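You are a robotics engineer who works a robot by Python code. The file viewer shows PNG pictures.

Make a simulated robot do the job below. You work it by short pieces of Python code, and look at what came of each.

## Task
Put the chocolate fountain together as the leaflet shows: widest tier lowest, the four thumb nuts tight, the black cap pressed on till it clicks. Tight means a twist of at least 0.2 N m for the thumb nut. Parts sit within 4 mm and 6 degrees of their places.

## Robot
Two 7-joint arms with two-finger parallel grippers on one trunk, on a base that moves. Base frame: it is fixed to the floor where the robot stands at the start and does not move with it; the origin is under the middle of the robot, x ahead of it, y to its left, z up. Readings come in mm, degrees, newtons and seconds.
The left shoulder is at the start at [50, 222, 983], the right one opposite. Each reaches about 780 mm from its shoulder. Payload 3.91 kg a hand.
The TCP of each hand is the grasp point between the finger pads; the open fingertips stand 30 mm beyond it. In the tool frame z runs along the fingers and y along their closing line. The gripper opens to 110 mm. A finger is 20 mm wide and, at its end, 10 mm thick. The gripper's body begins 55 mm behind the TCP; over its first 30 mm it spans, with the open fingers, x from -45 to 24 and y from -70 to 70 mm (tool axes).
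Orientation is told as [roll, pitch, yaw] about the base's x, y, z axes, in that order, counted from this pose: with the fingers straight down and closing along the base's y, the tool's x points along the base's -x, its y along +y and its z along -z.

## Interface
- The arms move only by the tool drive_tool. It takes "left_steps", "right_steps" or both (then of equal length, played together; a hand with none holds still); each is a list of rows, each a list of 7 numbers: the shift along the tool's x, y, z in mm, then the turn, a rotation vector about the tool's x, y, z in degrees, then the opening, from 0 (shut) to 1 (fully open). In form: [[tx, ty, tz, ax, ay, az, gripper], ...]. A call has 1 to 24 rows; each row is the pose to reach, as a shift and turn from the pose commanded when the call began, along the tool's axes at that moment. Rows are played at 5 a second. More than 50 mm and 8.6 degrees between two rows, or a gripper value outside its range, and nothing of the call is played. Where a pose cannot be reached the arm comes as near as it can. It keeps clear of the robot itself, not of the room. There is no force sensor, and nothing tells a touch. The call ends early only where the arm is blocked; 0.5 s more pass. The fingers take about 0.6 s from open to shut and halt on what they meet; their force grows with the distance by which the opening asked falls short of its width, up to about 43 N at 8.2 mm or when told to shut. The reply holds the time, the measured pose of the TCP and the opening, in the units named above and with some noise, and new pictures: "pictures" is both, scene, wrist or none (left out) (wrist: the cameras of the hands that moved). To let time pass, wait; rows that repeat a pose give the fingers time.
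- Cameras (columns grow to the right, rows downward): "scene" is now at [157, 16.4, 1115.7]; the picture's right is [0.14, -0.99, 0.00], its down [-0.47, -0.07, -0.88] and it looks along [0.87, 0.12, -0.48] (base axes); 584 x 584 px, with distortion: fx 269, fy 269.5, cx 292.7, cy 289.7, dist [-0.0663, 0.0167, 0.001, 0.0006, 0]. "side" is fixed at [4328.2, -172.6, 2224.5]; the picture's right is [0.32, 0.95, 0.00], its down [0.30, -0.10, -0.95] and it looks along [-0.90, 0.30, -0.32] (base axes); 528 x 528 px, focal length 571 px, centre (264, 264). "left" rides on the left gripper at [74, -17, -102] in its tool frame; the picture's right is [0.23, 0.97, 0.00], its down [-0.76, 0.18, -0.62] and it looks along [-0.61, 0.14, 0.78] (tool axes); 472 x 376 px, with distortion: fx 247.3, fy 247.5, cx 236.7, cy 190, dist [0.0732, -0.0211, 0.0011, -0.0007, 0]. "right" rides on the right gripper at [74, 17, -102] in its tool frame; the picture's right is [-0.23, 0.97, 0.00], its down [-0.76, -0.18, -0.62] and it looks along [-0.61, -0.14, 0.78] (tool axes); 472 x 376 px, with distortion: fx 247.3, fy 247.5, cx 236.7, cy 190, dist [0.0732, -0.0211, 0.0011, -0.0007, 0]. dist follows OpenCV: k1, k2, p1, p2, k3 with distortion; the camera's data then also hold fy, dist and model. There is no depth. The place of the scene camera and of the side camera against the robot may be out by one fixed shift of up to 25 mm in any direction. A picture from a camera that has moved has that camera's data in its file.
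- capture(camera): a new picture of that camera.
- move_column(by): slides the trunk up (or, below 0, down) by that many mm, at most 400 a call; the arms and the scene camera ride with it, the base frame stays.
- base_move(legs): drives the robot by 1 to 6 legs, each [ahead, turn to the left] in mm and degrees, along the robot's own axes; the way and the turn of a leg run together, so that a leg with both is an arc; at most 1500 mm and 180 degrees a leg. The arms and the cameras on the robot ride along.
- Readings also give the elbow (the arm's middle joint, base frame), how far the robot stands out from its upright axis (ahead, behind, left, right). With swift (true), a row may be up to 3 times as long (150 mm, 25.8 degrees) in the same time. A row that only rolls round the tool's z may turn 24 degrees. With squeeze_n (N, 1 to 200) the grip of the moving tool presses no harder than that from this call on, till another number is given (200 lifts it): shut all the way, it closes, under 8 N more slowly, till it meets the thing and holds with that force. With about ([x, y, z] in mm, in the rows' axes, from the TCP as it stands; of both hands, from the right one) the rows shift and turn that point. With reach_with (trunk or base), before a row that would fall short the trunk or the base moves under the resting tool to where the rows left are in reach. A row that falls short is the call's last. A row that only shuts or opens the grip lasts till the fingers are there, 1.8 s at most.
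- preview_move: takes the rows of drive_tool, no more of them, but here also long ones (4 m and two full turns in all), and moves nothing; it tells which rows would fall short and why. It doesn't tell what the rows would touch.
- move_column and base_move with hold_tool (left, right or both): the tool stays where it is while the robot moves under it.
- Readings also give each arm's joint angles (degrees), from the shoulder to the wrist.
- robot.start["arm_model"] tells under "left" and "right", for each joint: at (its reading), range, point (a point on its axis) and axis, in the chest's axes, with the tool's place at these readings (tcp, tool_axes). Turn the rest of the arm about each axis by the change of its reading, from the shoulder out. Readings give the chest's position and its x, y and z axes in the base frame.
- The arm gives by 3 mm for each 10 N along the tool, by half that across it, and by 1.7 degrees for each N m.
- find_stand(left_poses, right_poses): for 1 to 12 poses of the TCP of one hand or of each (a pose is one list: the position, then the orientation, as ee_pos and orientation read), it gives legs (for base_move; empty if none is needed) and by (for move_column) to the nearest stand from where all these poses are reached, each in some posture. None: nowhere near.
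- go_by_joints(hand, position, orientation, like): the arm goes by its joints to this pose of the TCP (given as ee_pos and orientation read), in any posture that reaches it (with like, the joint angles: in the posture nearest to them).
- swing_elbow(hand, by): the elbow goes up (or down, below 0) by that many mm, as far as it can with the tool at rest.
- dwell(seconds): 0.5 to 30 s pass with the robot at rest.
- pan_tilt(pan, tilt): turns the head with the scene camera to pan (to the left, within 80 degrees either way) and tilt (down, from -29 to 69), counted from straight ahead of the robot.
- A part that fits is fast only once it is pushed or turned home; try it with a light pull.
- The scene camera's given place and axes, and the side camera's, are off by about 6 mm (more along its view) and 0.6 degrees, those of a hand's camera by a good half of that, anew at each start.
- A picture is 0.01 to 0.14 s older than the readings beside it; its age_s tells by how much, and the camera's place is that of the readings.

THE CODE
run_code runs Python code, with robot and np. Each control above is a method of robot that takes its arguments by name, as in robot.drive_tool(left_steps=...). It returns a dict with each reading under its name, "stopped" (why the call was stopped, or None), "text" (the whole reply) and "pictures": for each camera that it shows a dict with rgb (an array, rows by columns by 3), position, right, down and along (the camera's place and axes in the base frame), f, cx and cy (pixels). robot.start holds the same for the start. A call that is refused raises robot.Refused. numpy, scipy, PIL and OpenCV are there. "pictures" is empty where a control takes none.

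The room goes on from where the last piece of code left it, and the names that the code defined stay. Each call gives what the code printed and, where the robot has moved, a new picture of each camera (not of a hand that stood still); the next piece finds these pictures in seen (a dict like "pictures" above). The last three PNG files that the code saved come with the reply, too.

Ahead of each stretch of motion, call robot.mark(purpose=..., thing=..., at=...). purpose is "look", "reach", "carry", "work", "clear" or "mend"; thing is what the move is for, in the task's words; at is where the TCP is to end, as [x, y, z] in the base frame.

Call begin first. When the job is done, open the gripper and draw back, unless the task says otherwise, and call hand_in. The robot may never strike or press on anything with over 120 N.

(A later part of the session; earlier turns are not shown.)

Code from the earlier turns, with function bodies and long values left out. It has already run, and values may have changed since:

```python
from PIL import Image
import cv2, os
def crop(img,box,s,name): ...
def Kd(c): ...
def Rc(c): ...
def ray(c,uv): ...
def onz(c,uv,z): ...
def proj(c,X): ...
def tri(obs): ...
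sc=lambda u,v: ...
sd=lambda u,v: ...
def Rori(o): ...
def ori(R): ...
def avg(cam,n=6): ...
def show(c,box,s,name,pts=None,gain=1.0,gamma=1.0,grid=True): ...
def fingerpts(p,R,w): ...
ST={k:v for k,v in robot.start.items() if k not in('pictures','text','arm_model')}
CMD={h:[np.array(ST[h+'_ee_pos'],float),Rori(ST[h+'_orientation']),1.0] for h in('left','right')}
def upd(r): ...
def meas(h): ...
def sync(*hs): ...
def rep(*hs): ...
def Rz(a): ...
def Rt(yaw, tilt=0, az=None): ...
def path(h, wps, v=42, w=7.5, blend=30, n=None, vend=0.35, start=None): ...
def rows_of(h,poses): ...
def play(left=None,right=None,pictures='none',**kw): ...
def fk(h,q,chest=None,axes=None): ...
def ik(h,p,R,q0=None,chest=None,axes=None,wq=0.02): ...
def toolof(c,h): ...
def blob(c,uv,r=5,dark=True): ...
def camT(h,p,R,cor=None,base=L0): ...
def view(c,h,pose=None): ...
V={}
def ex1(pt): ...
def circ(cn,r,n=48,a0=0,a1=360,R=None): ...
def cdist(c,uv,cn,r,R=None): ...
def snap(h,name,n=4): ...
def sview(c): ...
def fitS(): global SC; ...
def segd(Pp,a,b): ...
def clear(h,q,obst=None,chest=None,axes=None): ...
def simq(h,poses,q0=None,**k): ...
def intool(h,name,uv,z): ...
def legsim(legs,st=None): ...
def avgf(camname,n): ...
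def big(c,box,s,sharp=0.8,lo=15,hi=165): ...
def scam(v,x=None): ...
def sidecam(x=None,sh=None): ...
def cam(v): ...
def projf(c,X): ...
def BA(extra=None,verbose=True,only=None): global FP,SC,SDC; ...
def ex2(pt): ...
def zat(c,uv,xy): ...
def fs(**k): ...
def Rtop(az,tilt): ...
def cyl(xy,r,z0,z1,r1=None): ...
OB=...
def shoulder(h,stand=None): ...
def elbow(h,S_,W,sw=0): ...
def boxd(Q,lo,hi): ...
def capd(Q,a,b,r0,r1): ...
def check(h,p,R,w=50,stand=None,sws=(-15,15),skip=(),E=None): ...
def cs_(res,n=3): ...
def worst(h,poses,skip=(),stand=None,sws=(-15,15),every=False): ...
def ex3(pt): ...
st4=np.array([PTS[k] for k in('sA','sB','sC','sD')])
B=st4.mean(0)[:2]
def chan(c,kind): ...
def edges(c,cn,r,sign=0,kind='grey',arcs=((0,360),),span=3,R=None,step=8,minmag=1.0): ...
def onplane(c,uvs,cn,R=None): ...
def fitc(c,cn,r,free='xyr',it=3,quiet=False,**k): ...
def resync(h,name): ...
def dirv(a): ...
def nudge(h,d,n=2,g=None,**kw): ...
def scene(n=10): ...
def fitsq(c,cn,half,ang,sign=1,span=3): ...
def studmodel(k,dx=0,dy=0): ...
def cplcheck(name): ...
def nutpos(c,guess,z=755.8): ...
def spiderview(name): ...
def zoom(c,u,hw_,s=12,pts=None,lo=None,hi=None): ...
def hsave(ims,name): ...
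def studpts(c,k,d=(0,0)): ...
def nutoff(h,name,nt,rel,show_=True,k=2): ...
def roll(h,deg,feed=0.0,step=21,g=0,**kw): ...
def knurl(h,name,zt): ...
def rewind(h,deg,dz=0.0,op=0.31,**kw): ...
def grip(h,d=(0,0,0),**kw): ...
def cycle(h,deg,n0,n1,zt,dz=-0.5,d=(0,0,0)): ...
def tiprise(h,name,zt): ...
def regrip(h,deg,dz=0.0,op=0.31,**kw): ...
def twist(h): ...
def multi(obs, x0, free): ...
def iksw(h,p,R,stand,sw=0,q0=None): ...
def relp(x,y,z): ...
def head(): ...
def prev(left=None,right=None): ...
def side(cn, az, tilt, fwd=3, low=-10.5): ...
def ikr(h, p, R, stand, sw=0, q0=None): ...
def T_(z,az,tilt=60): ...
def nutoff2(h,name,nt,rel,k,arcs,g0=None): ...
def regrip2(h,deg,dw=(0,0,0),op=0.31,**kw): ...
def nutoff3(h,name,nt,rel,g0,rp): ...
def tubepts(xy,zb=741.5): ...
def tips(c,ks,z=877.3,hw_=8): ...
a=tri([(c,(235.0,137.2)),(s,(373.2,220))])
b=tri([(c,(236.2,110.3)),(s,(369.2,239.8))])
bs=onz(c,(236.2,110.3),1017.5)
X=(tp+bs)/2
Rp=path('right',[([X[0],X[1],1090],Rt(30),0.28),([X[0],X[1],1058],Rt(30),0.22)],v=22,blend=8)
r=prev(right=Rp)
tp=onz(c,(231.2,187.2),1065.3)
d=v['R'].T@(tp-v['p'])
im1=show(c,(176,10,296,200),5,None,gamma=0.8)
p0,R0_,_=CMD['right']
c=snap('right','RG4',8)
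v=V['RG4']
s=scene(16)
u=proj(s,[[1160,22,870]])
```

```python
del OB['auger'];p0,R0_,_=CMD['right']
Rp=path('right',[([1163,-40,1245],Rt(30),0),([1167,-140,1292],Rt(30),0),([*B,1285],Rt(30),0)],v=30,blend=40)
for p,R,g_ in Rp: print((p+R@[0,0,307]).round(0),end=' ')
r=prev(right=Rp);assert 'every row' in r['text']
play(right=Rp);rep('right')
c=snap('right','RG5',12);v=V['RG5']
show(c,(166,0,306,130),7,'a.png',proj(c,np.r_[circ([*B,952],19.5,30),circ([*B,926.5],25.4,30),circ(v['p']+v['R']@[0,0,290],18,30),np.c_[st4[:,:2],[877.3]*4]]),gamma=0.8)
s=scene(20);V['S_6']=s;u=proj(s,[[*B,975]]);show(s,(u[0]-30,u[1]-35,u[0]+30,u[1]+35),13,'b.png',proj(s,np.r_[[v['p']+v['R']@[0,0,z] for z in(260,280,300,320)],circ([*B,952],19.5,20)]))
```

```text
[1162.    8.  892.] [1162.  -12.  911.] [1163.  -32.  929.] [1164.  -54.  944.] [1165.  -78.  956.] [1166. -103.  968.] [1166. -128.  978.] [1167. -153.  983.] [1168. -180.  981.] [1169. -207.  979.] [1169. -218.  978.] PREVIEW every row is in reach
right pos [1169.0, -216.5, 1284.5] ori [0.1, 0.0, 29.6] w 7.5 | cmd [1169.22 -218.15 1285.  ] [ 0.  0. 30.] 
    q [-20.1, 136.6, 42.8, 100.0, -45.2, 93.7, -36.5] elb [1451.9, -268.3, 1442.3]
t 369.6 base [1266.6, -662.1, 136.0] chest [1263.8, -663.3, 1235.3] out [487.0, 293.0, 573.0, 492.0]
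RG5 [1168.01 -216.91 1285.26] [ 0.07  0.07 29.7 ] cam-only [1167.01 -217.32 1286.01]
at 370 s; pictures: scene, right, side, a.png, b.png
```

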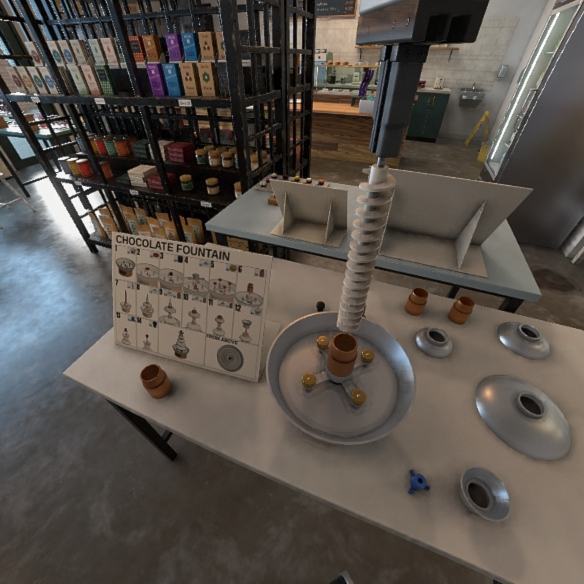

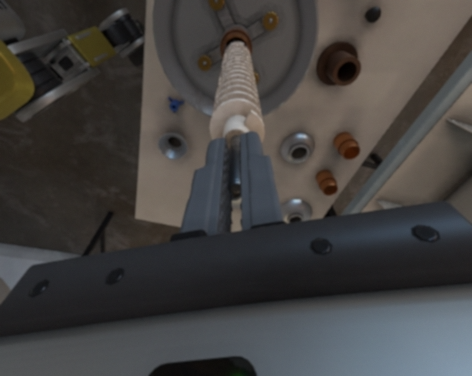

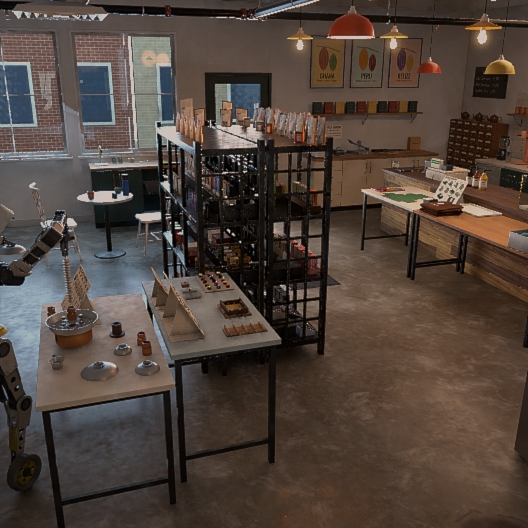

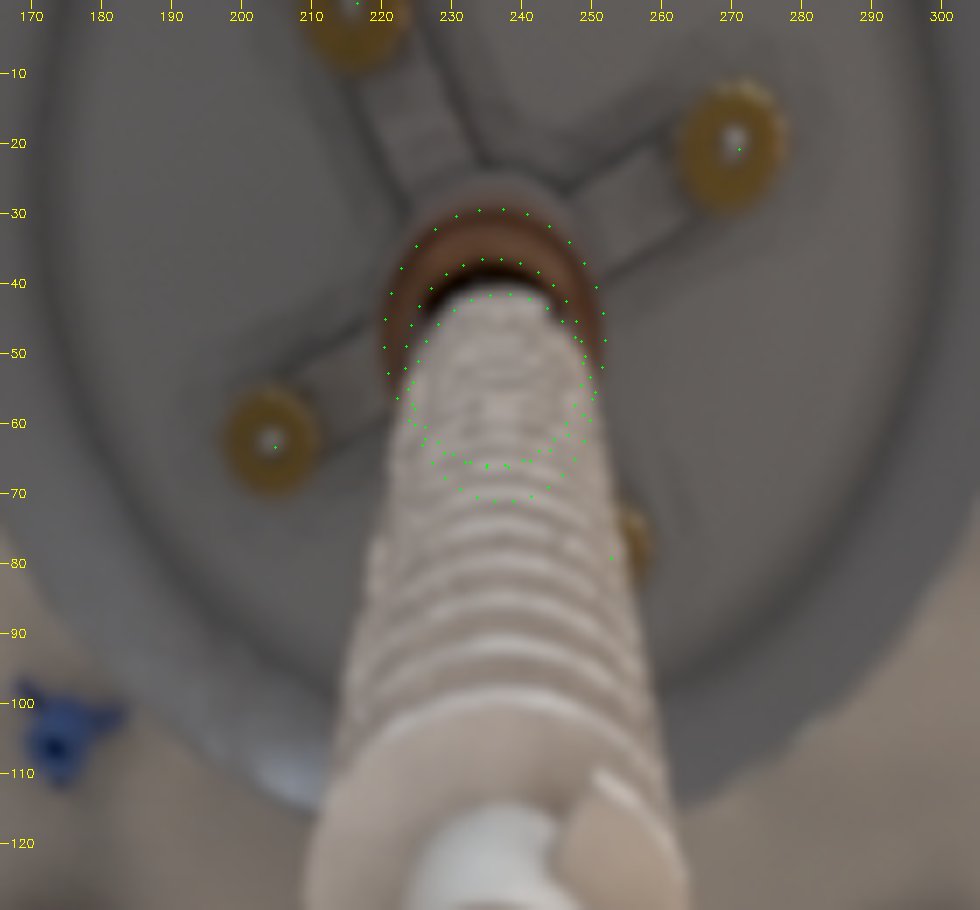

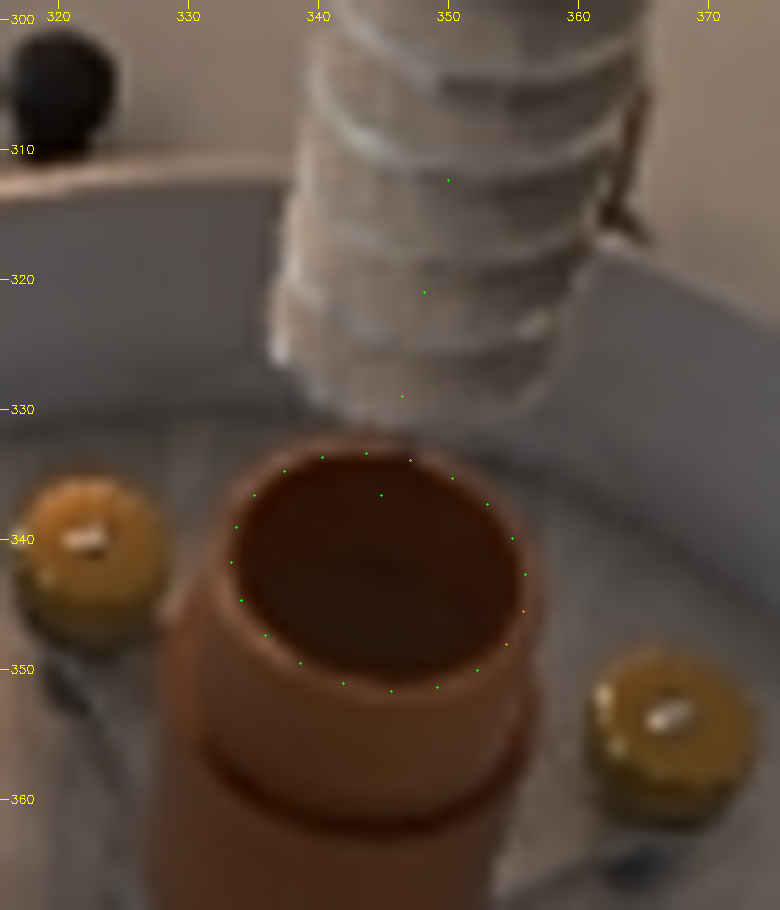

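```python
ims=[]
for nm in('RG4','RG5'):
    cc=cam(V[nm]);vv=V[nm];ct=vv['p']+vv['R']@[0,0,291]
    im=show(cc,(216,28,258,70),16,None,proj(cc,circ(ct,18,24)),gamma=0.8)
    for a in range(120,330,30):
        q=proj(cc,[ct+21*dirv(a)]);cv2.putText(im,str(a),(int((q[0]-216)*16)-10,int((q[1]-28)*16)),0,0.45,(255,0,0),1)
    ims.append(im)
Image.fromarray(np.hstack(ims)).save('a.png')
ims=[]
for sn,nm in(('S_5','RG4'),('S_6','RG5')):
    s=V[sn];vv=V[nm];ct=vv['p']+vv['R']@[0,0,291];u=proj(s,[ct]);x0,y0=int(u[0])-18,int(u[1])-20
    im=show(s,(x0,y0,x0+36,y0+36),19,None,proj(s,circ(ct,18,24)),gamma=1.3,gain=1.4)
    for a in range(180,390,30):
        q=proj(s,[ct+24*dirv(a)]);cv2.putText(im,str(a),(int((q[0]-x0)*19)-10,int((q[1]-y0)*19)+10),0,0.45,(255,0,0),1)
    ims.append(im)
Image.fromarray(np.hstack(ims)).save('b.png')
```

```text
at 370 s; pictures: a.png, b.png
```

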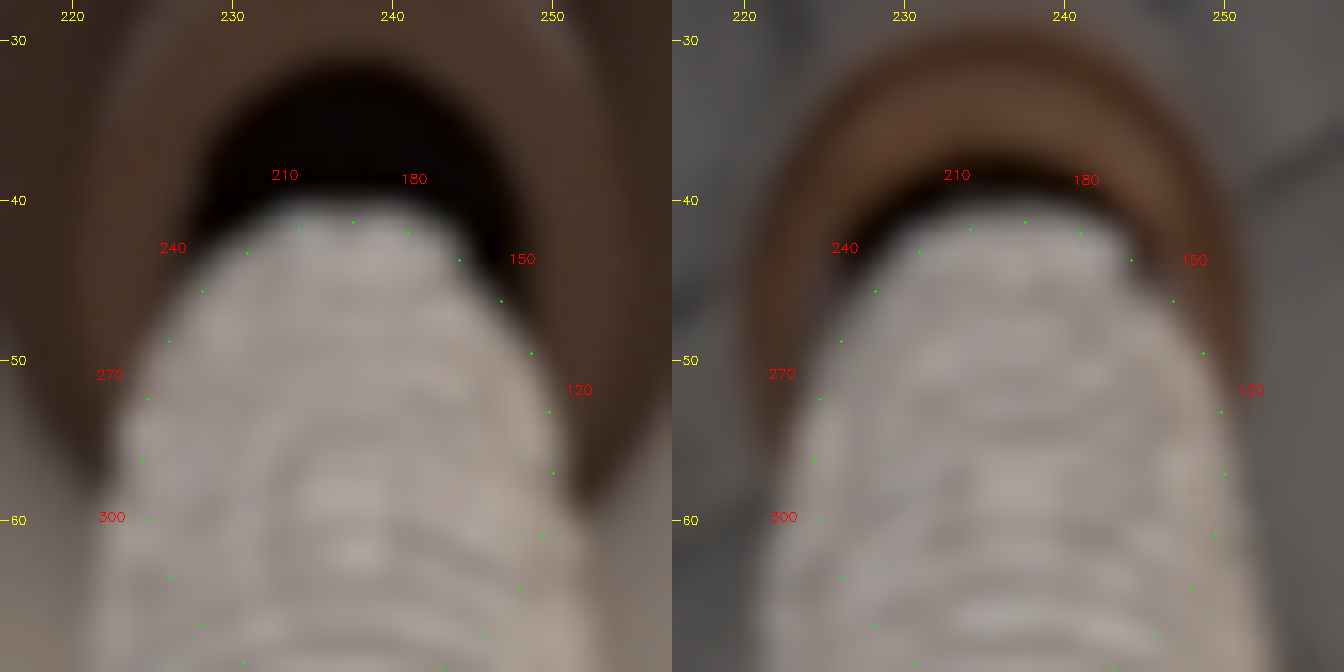

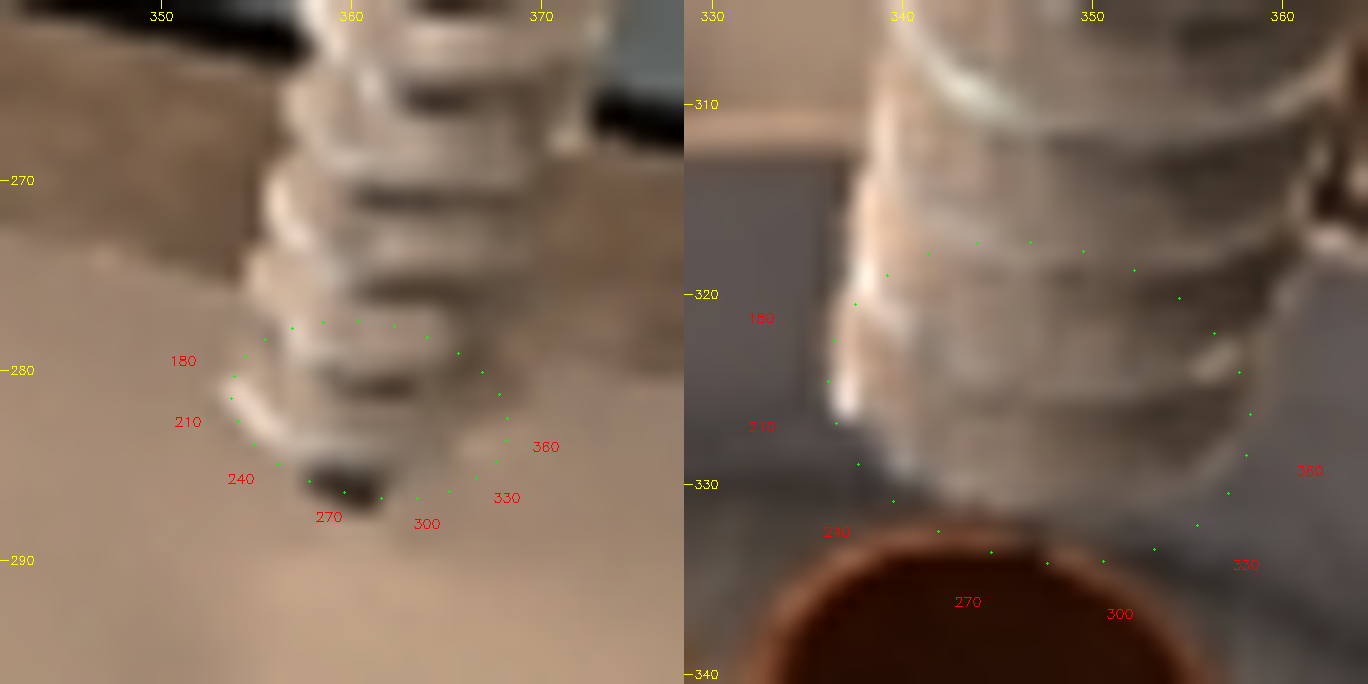

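```python
c=cam(V['RG5']);v=V['RG5']
sh=fitc(c,[*B,926.5],25.4,sign=1,span=2,free='xy',arcs=((110,285),),step=5)[0]
t_=tips(c,(3,1),hw_=5);print(t_)
bt=v['p']+v['R']@[0,0,290];off=sh[:2]-bt[:2];print('bottom',bt,'off',off)
resync('right','RG5');p0=CMD['right'][0]
tgt=np.array([sh[0],sh[1],1253.])
play(right=path('right',[(tgt,Rt(45),0)],v=16));rep('right')
def augchk(name,zt=952):
    c=snap('right',name,12);v=V[name]
    sh=fitc(c,[*B,926.5],25.4,sign=1,span=2,free='xy',arcs=((130,295),),step=5)[0]
    bt=v['p']+v['R']@[0,0,v['p'][2]-zt];print('axis at',bt,'off',sh[:2]-bt[:2])
    im=show(c,(206,18,270,88),10,None,proj(c,np.r_[circ([*sh[:2],952],19.5,30),circ(sh,25.4,30)]),gamma=0.8)
    s=scene(12);u=proj(s,[[*B,955]]);im2=show(s,(int(u[0])-22,int(u[1])-28,int(u[0])+22,int(u[1])+22),14,None,proj(s,np.r_[circ([*B,952],19.5,20),circ(v['p']+v['R']@[0,0,288],18,20)]))
    Image.fromarray(np.hstack([im,im2])).save('a.png');return sh[:2]-bt[:2]
off=augchk('RG6')
```

```text
circle [1169.16 -219.04  926.5 ] r 25.40 n 35 rms 0.16
[[1168.64 -219.78]
 [1168.49 -219.57]]
bottom [1167.52 -216.75  995.26] off [ 1.63 -2.29]
right pos [1171.9, -218.4, 1252.7] ori [0.2, -0.1, 45.2] w 7.5 | cmd [1169.16 -219.04 1253.  ] [ 0.  0. 45.] 
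    q [-23.2, 132.3, 44.8, 105.5, -49.6, 91.3, -48.4] elb [1458.3, -251.7, 1423.6]
t 370.7 base [1266.6, -662.1, 136.0] chest [1262.7, -663.5, 1233.1] out [487.0, 293.0, 573.0, 507.0]
RG6 [1171.34 -218.57 1252.97] [ 0.25 -0.02 45.25] cam-only [1170.77 -218.74 1253.24]
circle [1169.23 -218.07  926.5 ] r 25.40 n 33 rms 0.16
axis at [1170.47 -217.54  952.  ] off [-1.24 -0.53]
at 371 s; pictures: scene, right, side, a.png
```

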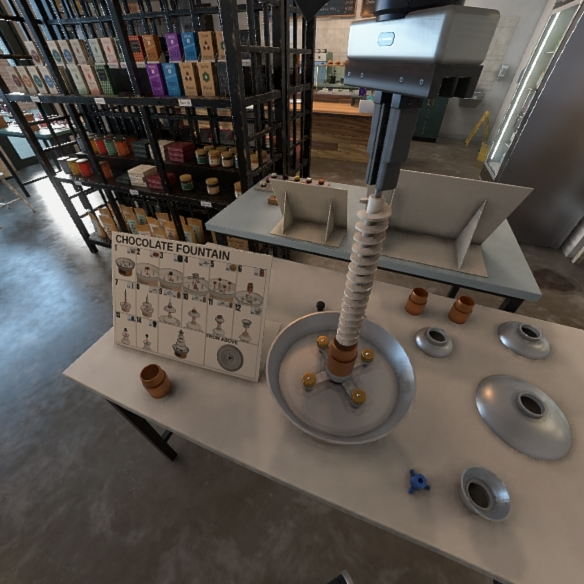

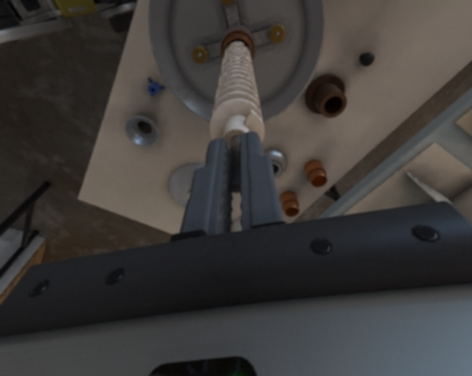

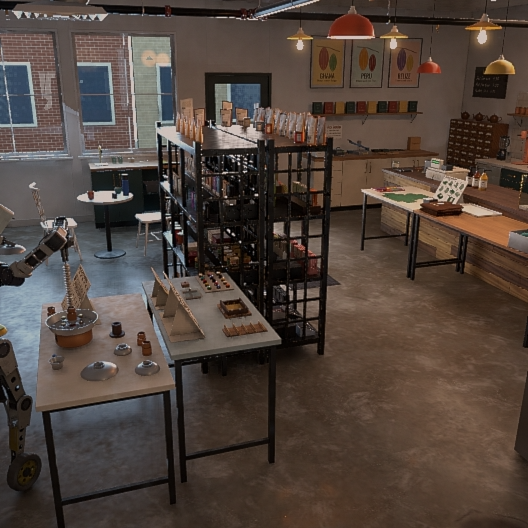

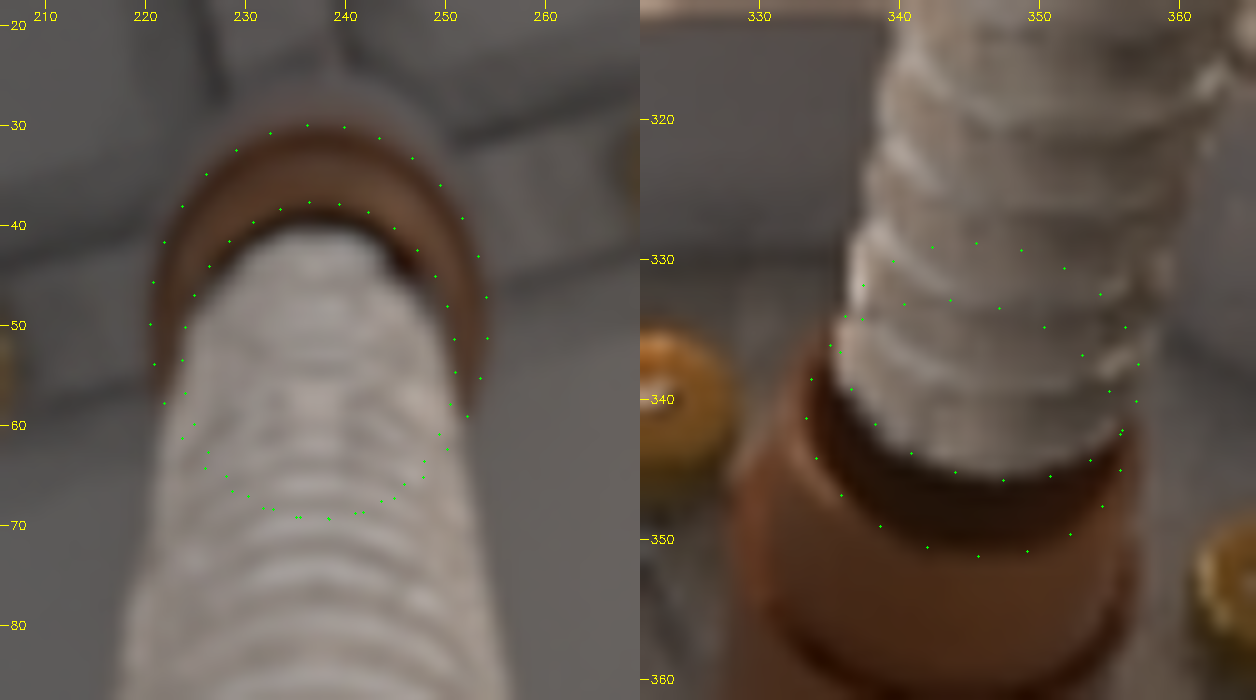

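```python
p0,R0_,_=CMD['right'];d=np.array([-0.7,-0.1,0])
play(right=[(p0+d+[0,0,-z],R0_,0) for z in(2,6,11,17,24)]);print(CMD['right'][0],ST['right_ee_pos'],ST['right_orientation'])
off=augchk('RG7')
Image.fromarray(np.hstack([show(cam(V[n]),(196,100,276,200),6,None,gamma=0.8) for n in('RG6','RG7')])).save('b.png')
```

```text
[1168.46 -219.14 1229.  ] [1170.0, -218.7, 1227.5] [0.3, -0.1, 45.2]
RG7 [1169.41 -218.7  1227.39] [ 0.29 -0.04 45.27] cam-only [1168.81 -218.7  1227.28]
circle [1168.85 -219.01  926.5 ] r 25.40 n 33 rms 0.16
axis at [1168.52 -217.59  952.  ] off [ 0.32 -1.42]
at 372 s; pictures: scene, right, side, a.png, b.png
```

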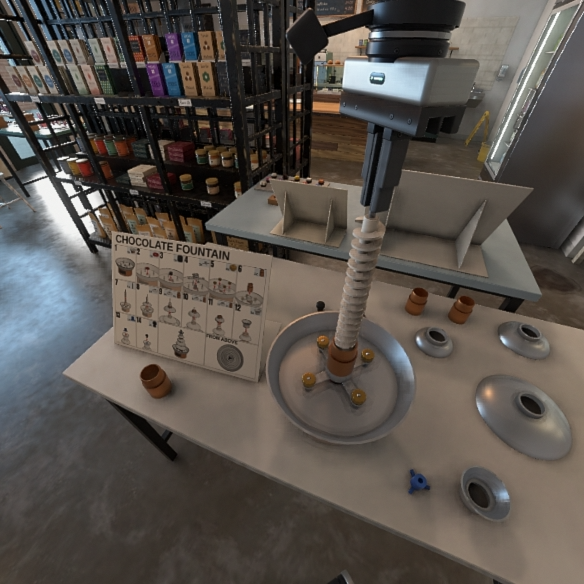

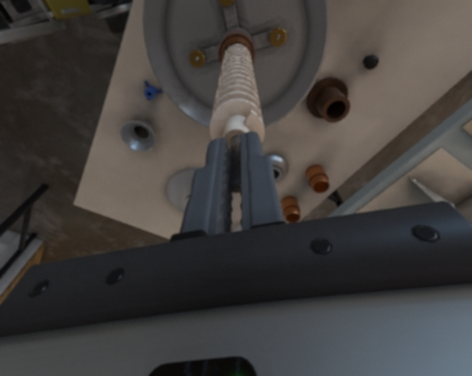

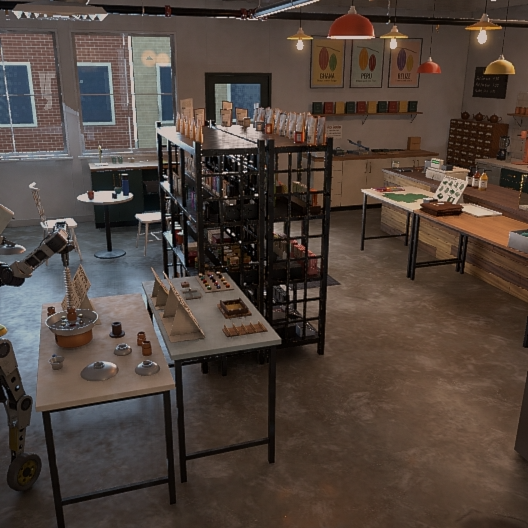

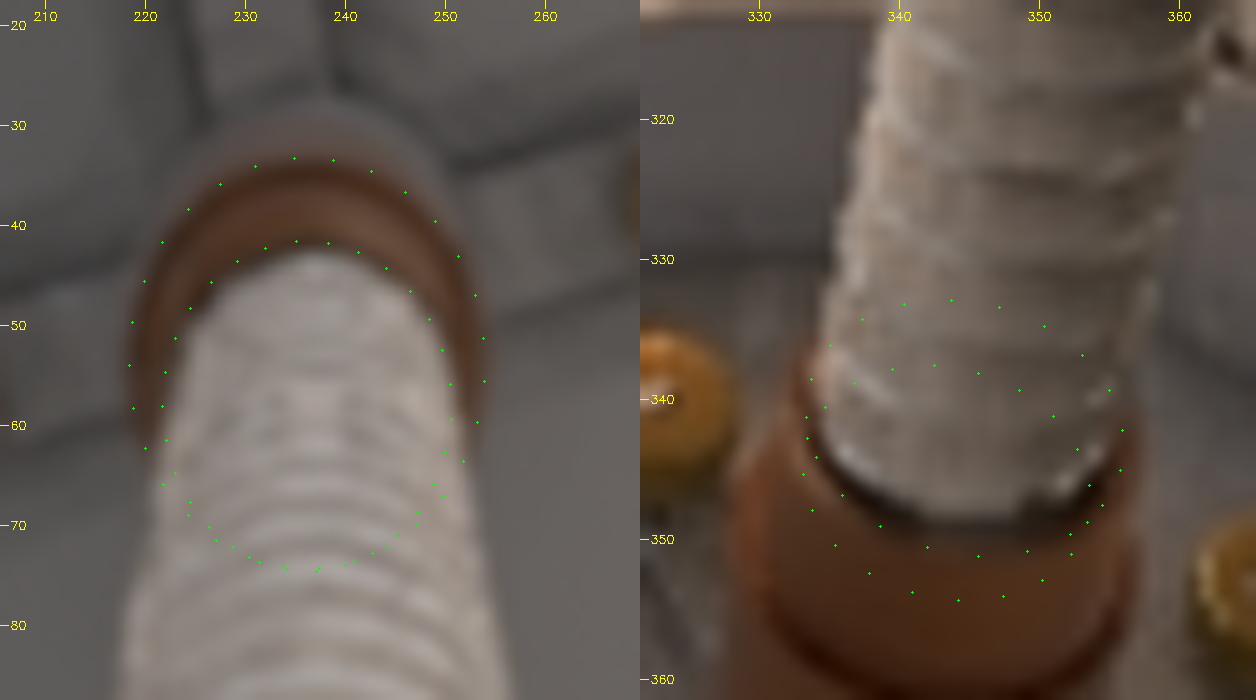

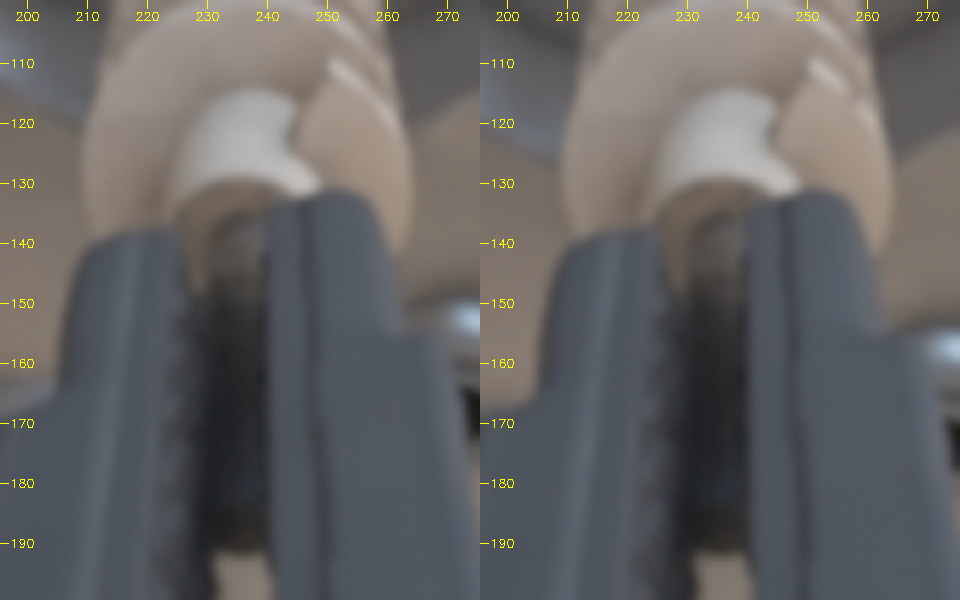

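```python
p0,R0_,_=CMD['right'];d=np.array([0.3,-0.7,0])
play(right=[(p0+d+[0,0,-z],R0_,0) for z in(6,16,26,36,44)]);print(CMD['right'][0],ST['right_ee_pos'],ST['right_orientation'])
off=augchk('RG8',872)
print(np.array(V['RG8']['p'])[2]-305)
```

```text
[1168.76 -219.84 1185.  ] [1171.2, -219.3, 1183.5] [0.3, -0.2, 45.2]
RG8 [1171.04 -219.72 1183.32] [ 0.37 -0.12 45.21] cam-only [1170.89 -220.13 1183.13]
circle [1169.36 -218.09  926.5 ] r 25.40 n 33 rms 0.12
axis at [1170.07 -217.81  872.01] off [-0.72 -0.28]
878.3152428664948
at 373 s; pictures: scene, right, side, a.png
```

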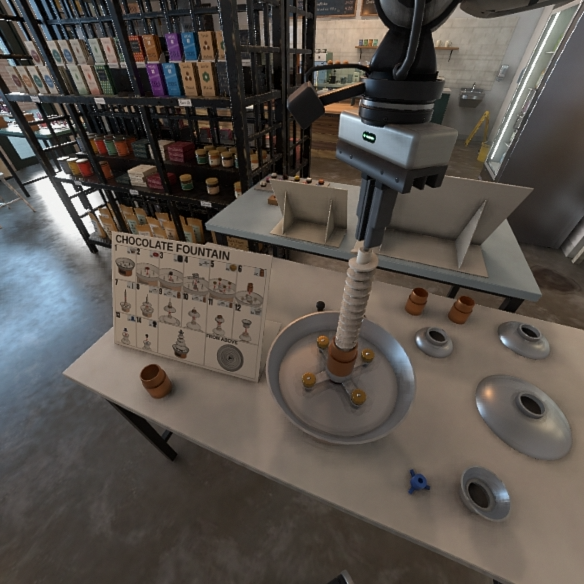

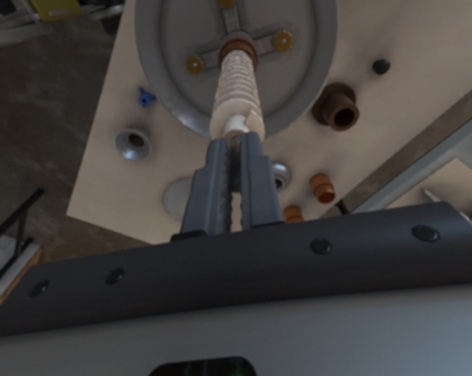

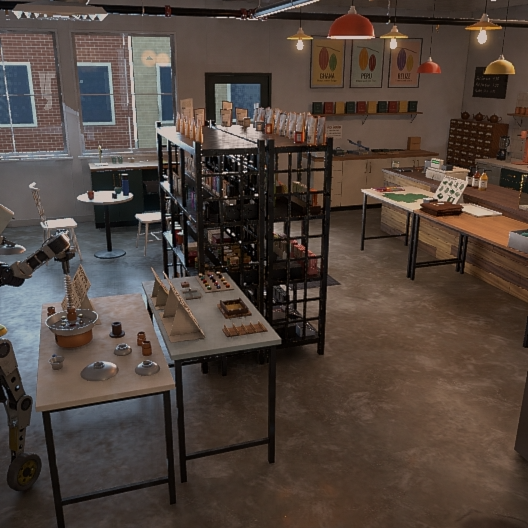

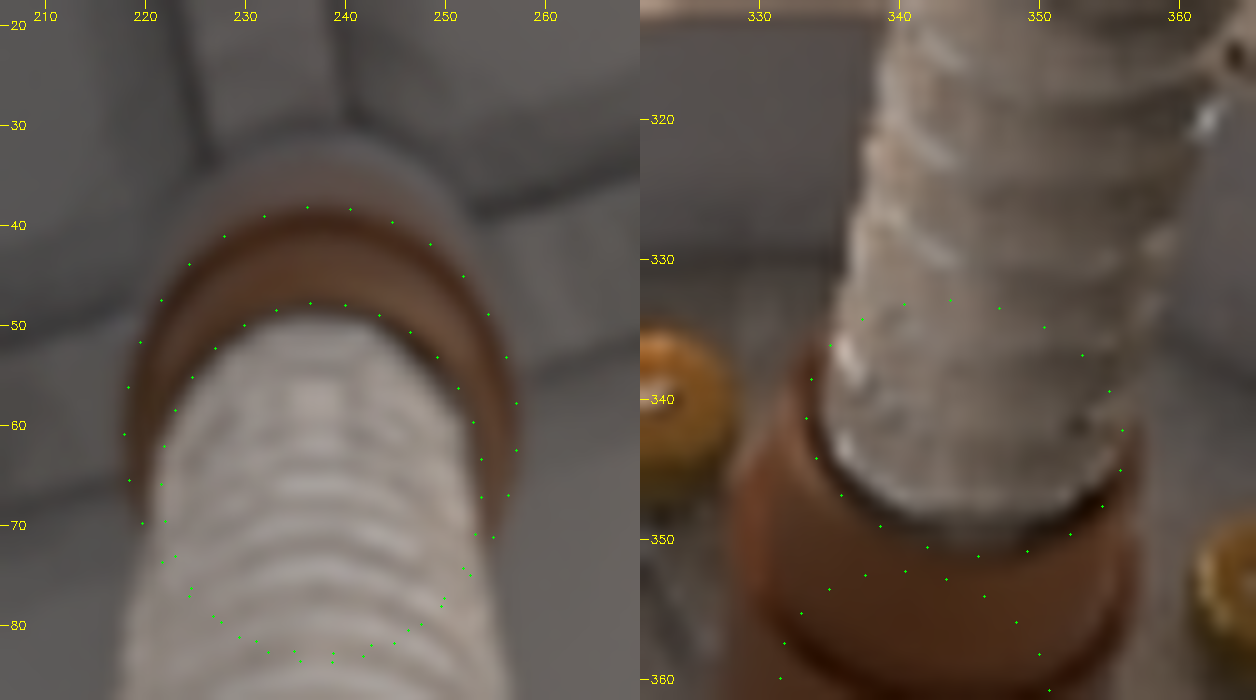

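```python
p0,R0_,_=CMD['right'];d=np.array([-0.2,0,0])
play(right=[(p0+d+[0,0,-z],R0_,0) for z in(3,6,9,11)])
c=snap('right','RG9',10);print('cmd',CMD['right'][0],ST['right_ee_pos'],ST['right_orientation'],'lag',V['RG9']['p'][2]-CMD['right'][0][2])
Image.fromarray(np.hstack([show(cam(V[n]),(196,100,276,200),6,None,gamma=0.8) for n in('RG8','RG9')])).save('b.png')
```

```text
RG9 [1170.94 -220.55 1173.58] [ 0.25 -0.03 45.26] cam-only [1170.19 -220.21 1172.56]
cmd [1168.56 -219.84 1174.  ] [1171.7, -220.9, 1174.6] [0.2, -0.1, 45.2] lag -0.4193773080153278
at 375 s; pictures: scene, right, side, b.png
```

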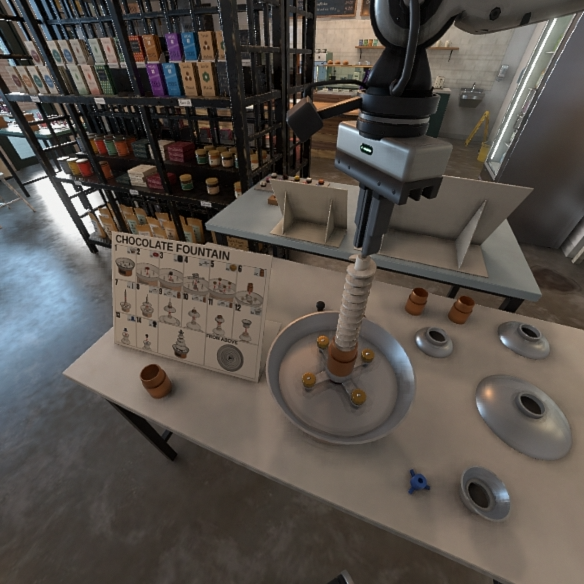

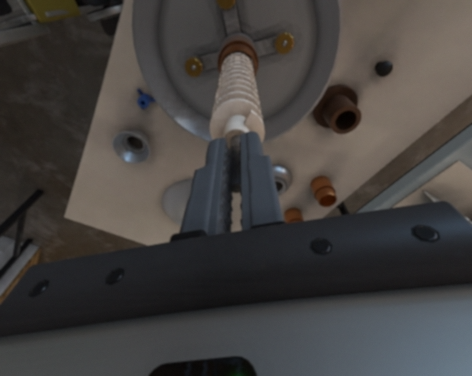

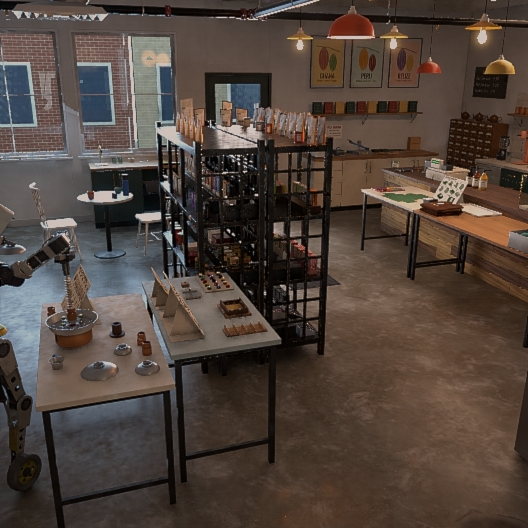

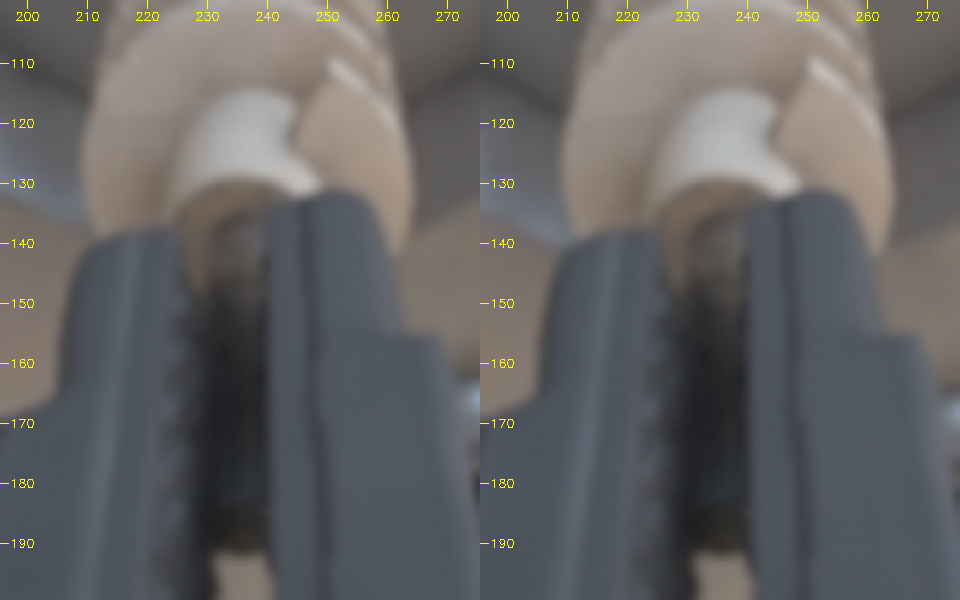

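```python
nudge('right',[0,0,-6],n=3)
c=snap('right','RG10',10);print('cmd',CMD['right'][0],ST['right_ee_pos'],ST['right_orientation'],'lag',V['RG10']['p'][2]-CMD['right'][0][2])
def rawtips(c,ks,hw_=5):
    return tips(c,ks,hw_=hw_)+np.array([st4[k,:2]-B for k in ks])
for n in('RG8','RG9','RG10'):
    t=rawtips(cam(V[n]),(1,3));sc=np.linalg.norm(t[0]-t[1])/np.linalg.norm(st4[1,:2]-st4[3,:2]);h_=V[n]['p'][2]+102-877.3
    print(n,V[n]['p'][2].round(1),'z by stud spacing',(V[n]['p'][2]+h_*(1/sc-1)).round(1))
Image.fromarray(np.hstack([show(cam(V[n]),(196,30,276,200),5,None,gamma=0.8) for n in('RG8','RG9','RG10')])).save('b.png')
```

```text
RG10 [1170.06 -220.25 1167.83] [ 0.31 -0.01 45.22] cam-only [1169.53 -220.09 1167.37]
cmd [1168.56 -219.84 1168.  ] [1170.6, -220.4, 1168.3] [0.2, -0.1, 45.2] lag -0.16680848125861303
RG8 1183.3 z by stud spacing 1185.7
RG9 1173.6 z by stud spacing 1174.3
RG10 1167.8 z by stud spacing 1169.6
at 376 s; pictures: scene, right, side, b.png
```

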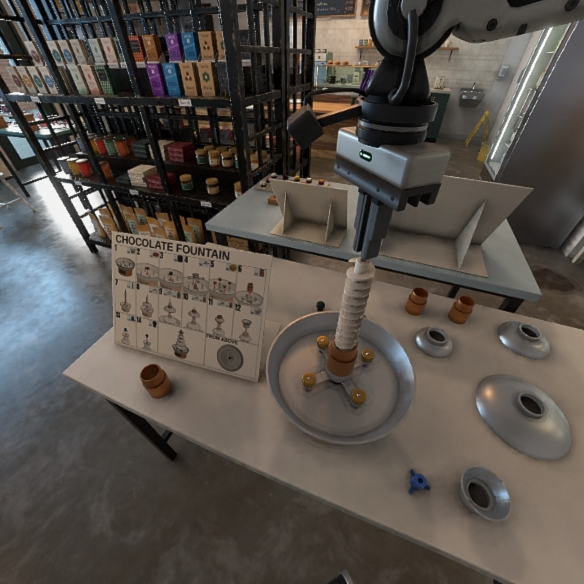

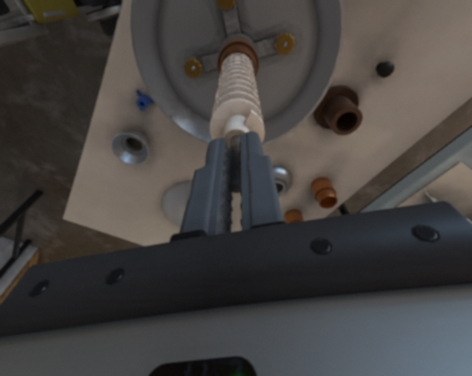

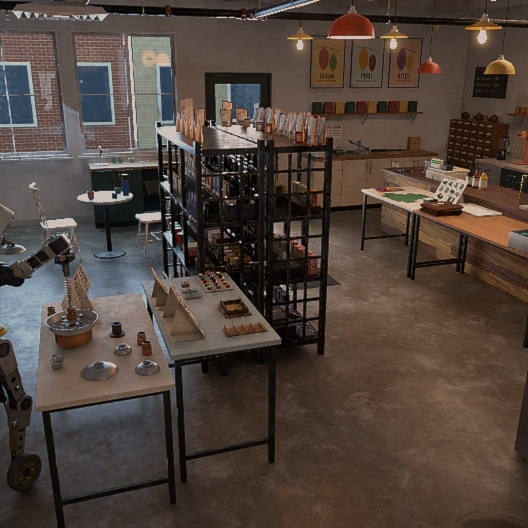

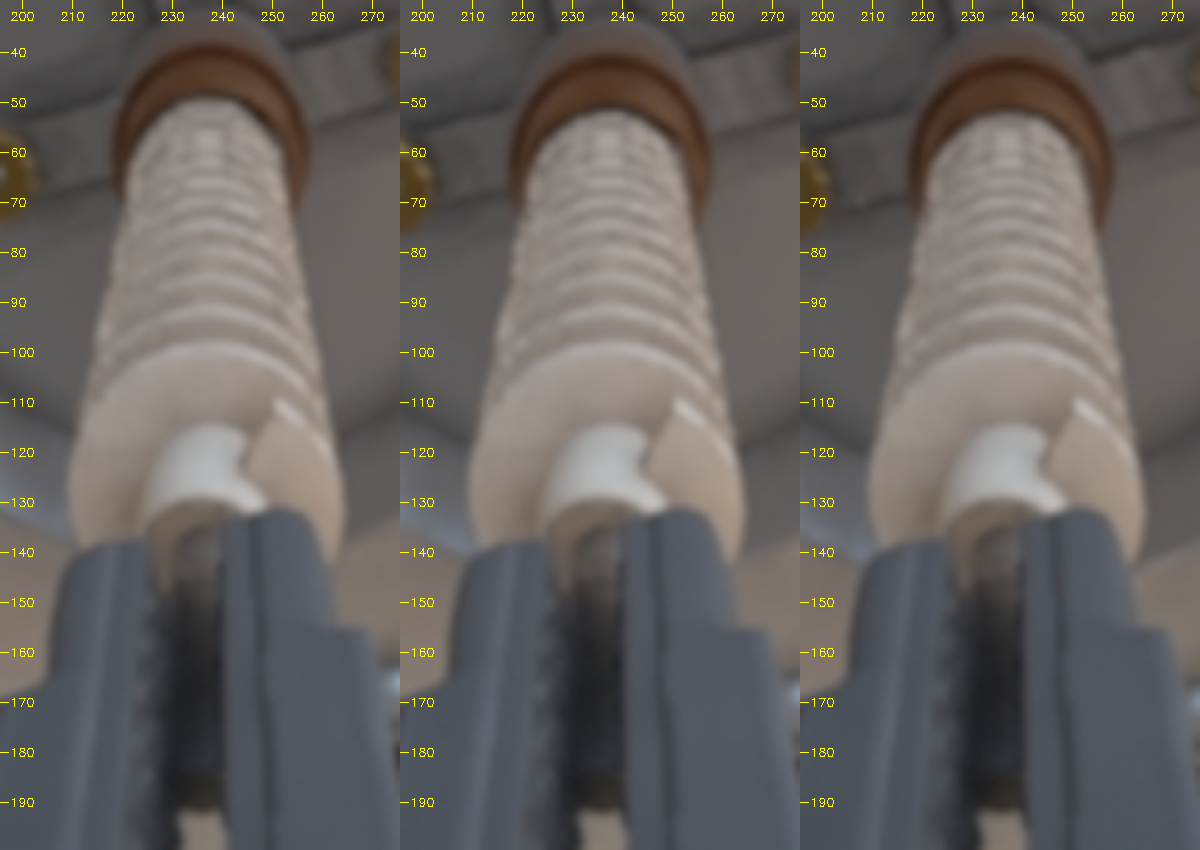

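```python
nudge('right',[0,0,-7],n=3)
c=snap('right','RG11',10);print('cmd',CMD['right'][0],ST['right_ee_pos'],ST['right_orientation'],'lag',V['RG11']['p'][2]-CMD['right'][0][2])
for n in('RG10','RG11'):
    t=rawtips(cam(V[n]),(1,3));sc=np.linalg.norm(t[0]-t[1])/np.linalg.norm(st4[1,:2]-st4[3,:2]);h_=V[n]['p'][2]+102-877.3
    print(n,V[n]['p'][2].round(1),'z by stud spacing',(V[n]['p'][2]+h_*(1/sc-1)).round(1))
Image.fromarray(np.hstack([show(cam(V[n]),(196,30,276,200),5,None,gamma=0.8) for n in('RG10','RG11')])).save('b.png')
```

```text
RG11 [1170.02 -219.94 1167.81] [ 0.54 -0.12 45.22] cam-only [1169.53 -219.07 1167.42]
cmd [1168.56 -219.84 1161.  ] [1170.5, -220.8, 1168.2] [0.6, -0.2, 45.2] lag 6.810264635503245
RG10 1167.8 z by stud spacing 1169.6
RG11 1167.8 z by stud spacing 1169.5
at 376 s; pictures: scene, side, b.png
```

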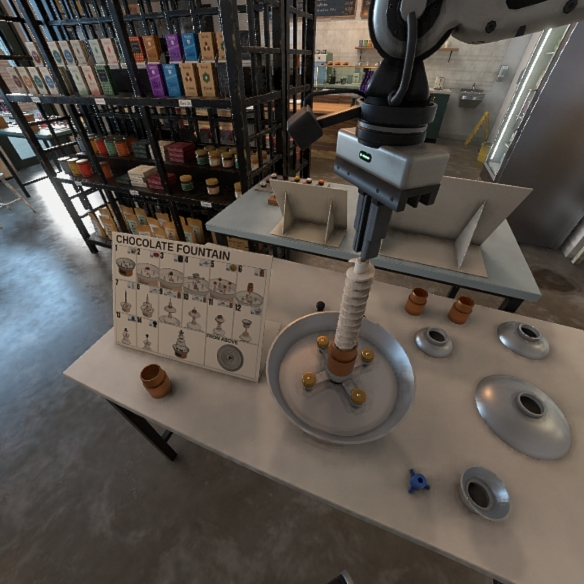

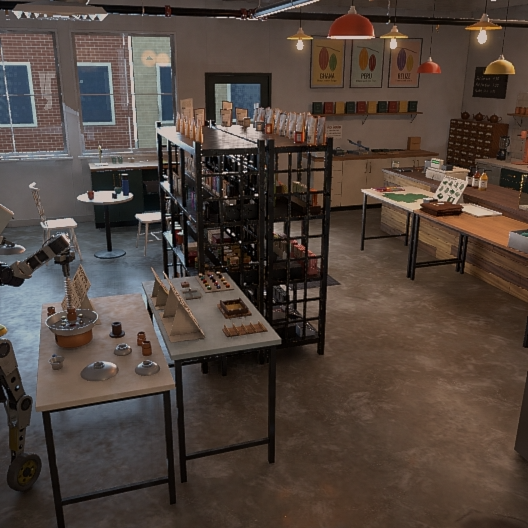

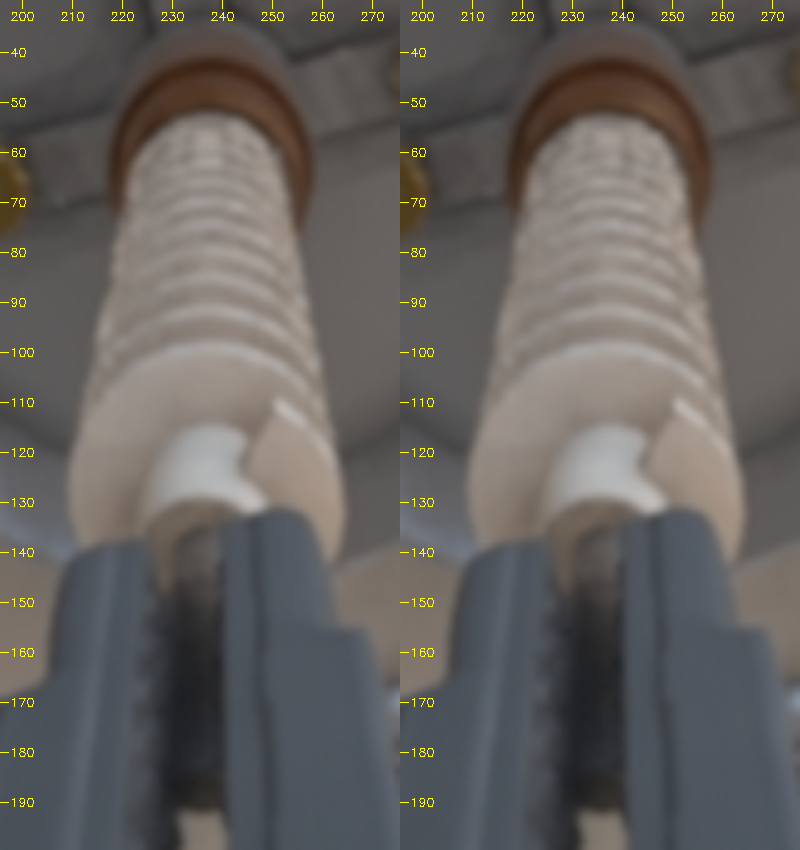

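```python
robot.mark(purpose='work',thing='auger',at=[1169,-218,1168])
s0=scene(10)
p0,R0_,_=CMD['right']
play(right=[(p0+[0,0,6],Rt(49),0),(p0+[0,0,6],Rt(54),0),(p0+[0,0,6],Rt(59),0)])
c=snap('right','RG12',10);print(ST['right_ee_pos'],ST['right_orientation'],twist('right'))
ims=[]
for n in('RG11','RG12'):
    cc=cam(V[n]);vv=V[n];ct=vv['p']+vv['R']@[0,0,43]
    ims.append(show(cc,(196,80,276,170),8,None,gamma=0.8))
Image.fromarray(np.hstack(ims)).save('a.png')
s1=scene(10);u=proj(s1,[[*B,1110]]);Image.fromarray(np.hstack([show(s,(int(u[0])-25,int(u[1])-25,int(u[0])+25,int(u[1])+35),12,None) for s in(s0,s1)])).save('b.png')
```

```text
RG12 [1169.49 -219.65 1168.14] [ 0.33 -0.17 58.94] cam-only [1168.59 -219.3  1167.98]
[1170.4, -220.0, 1168.3] [0.3, -0.2, 58.9] -0.1
at 377 s; pictures: scene, right, side, a.png, b.png
```

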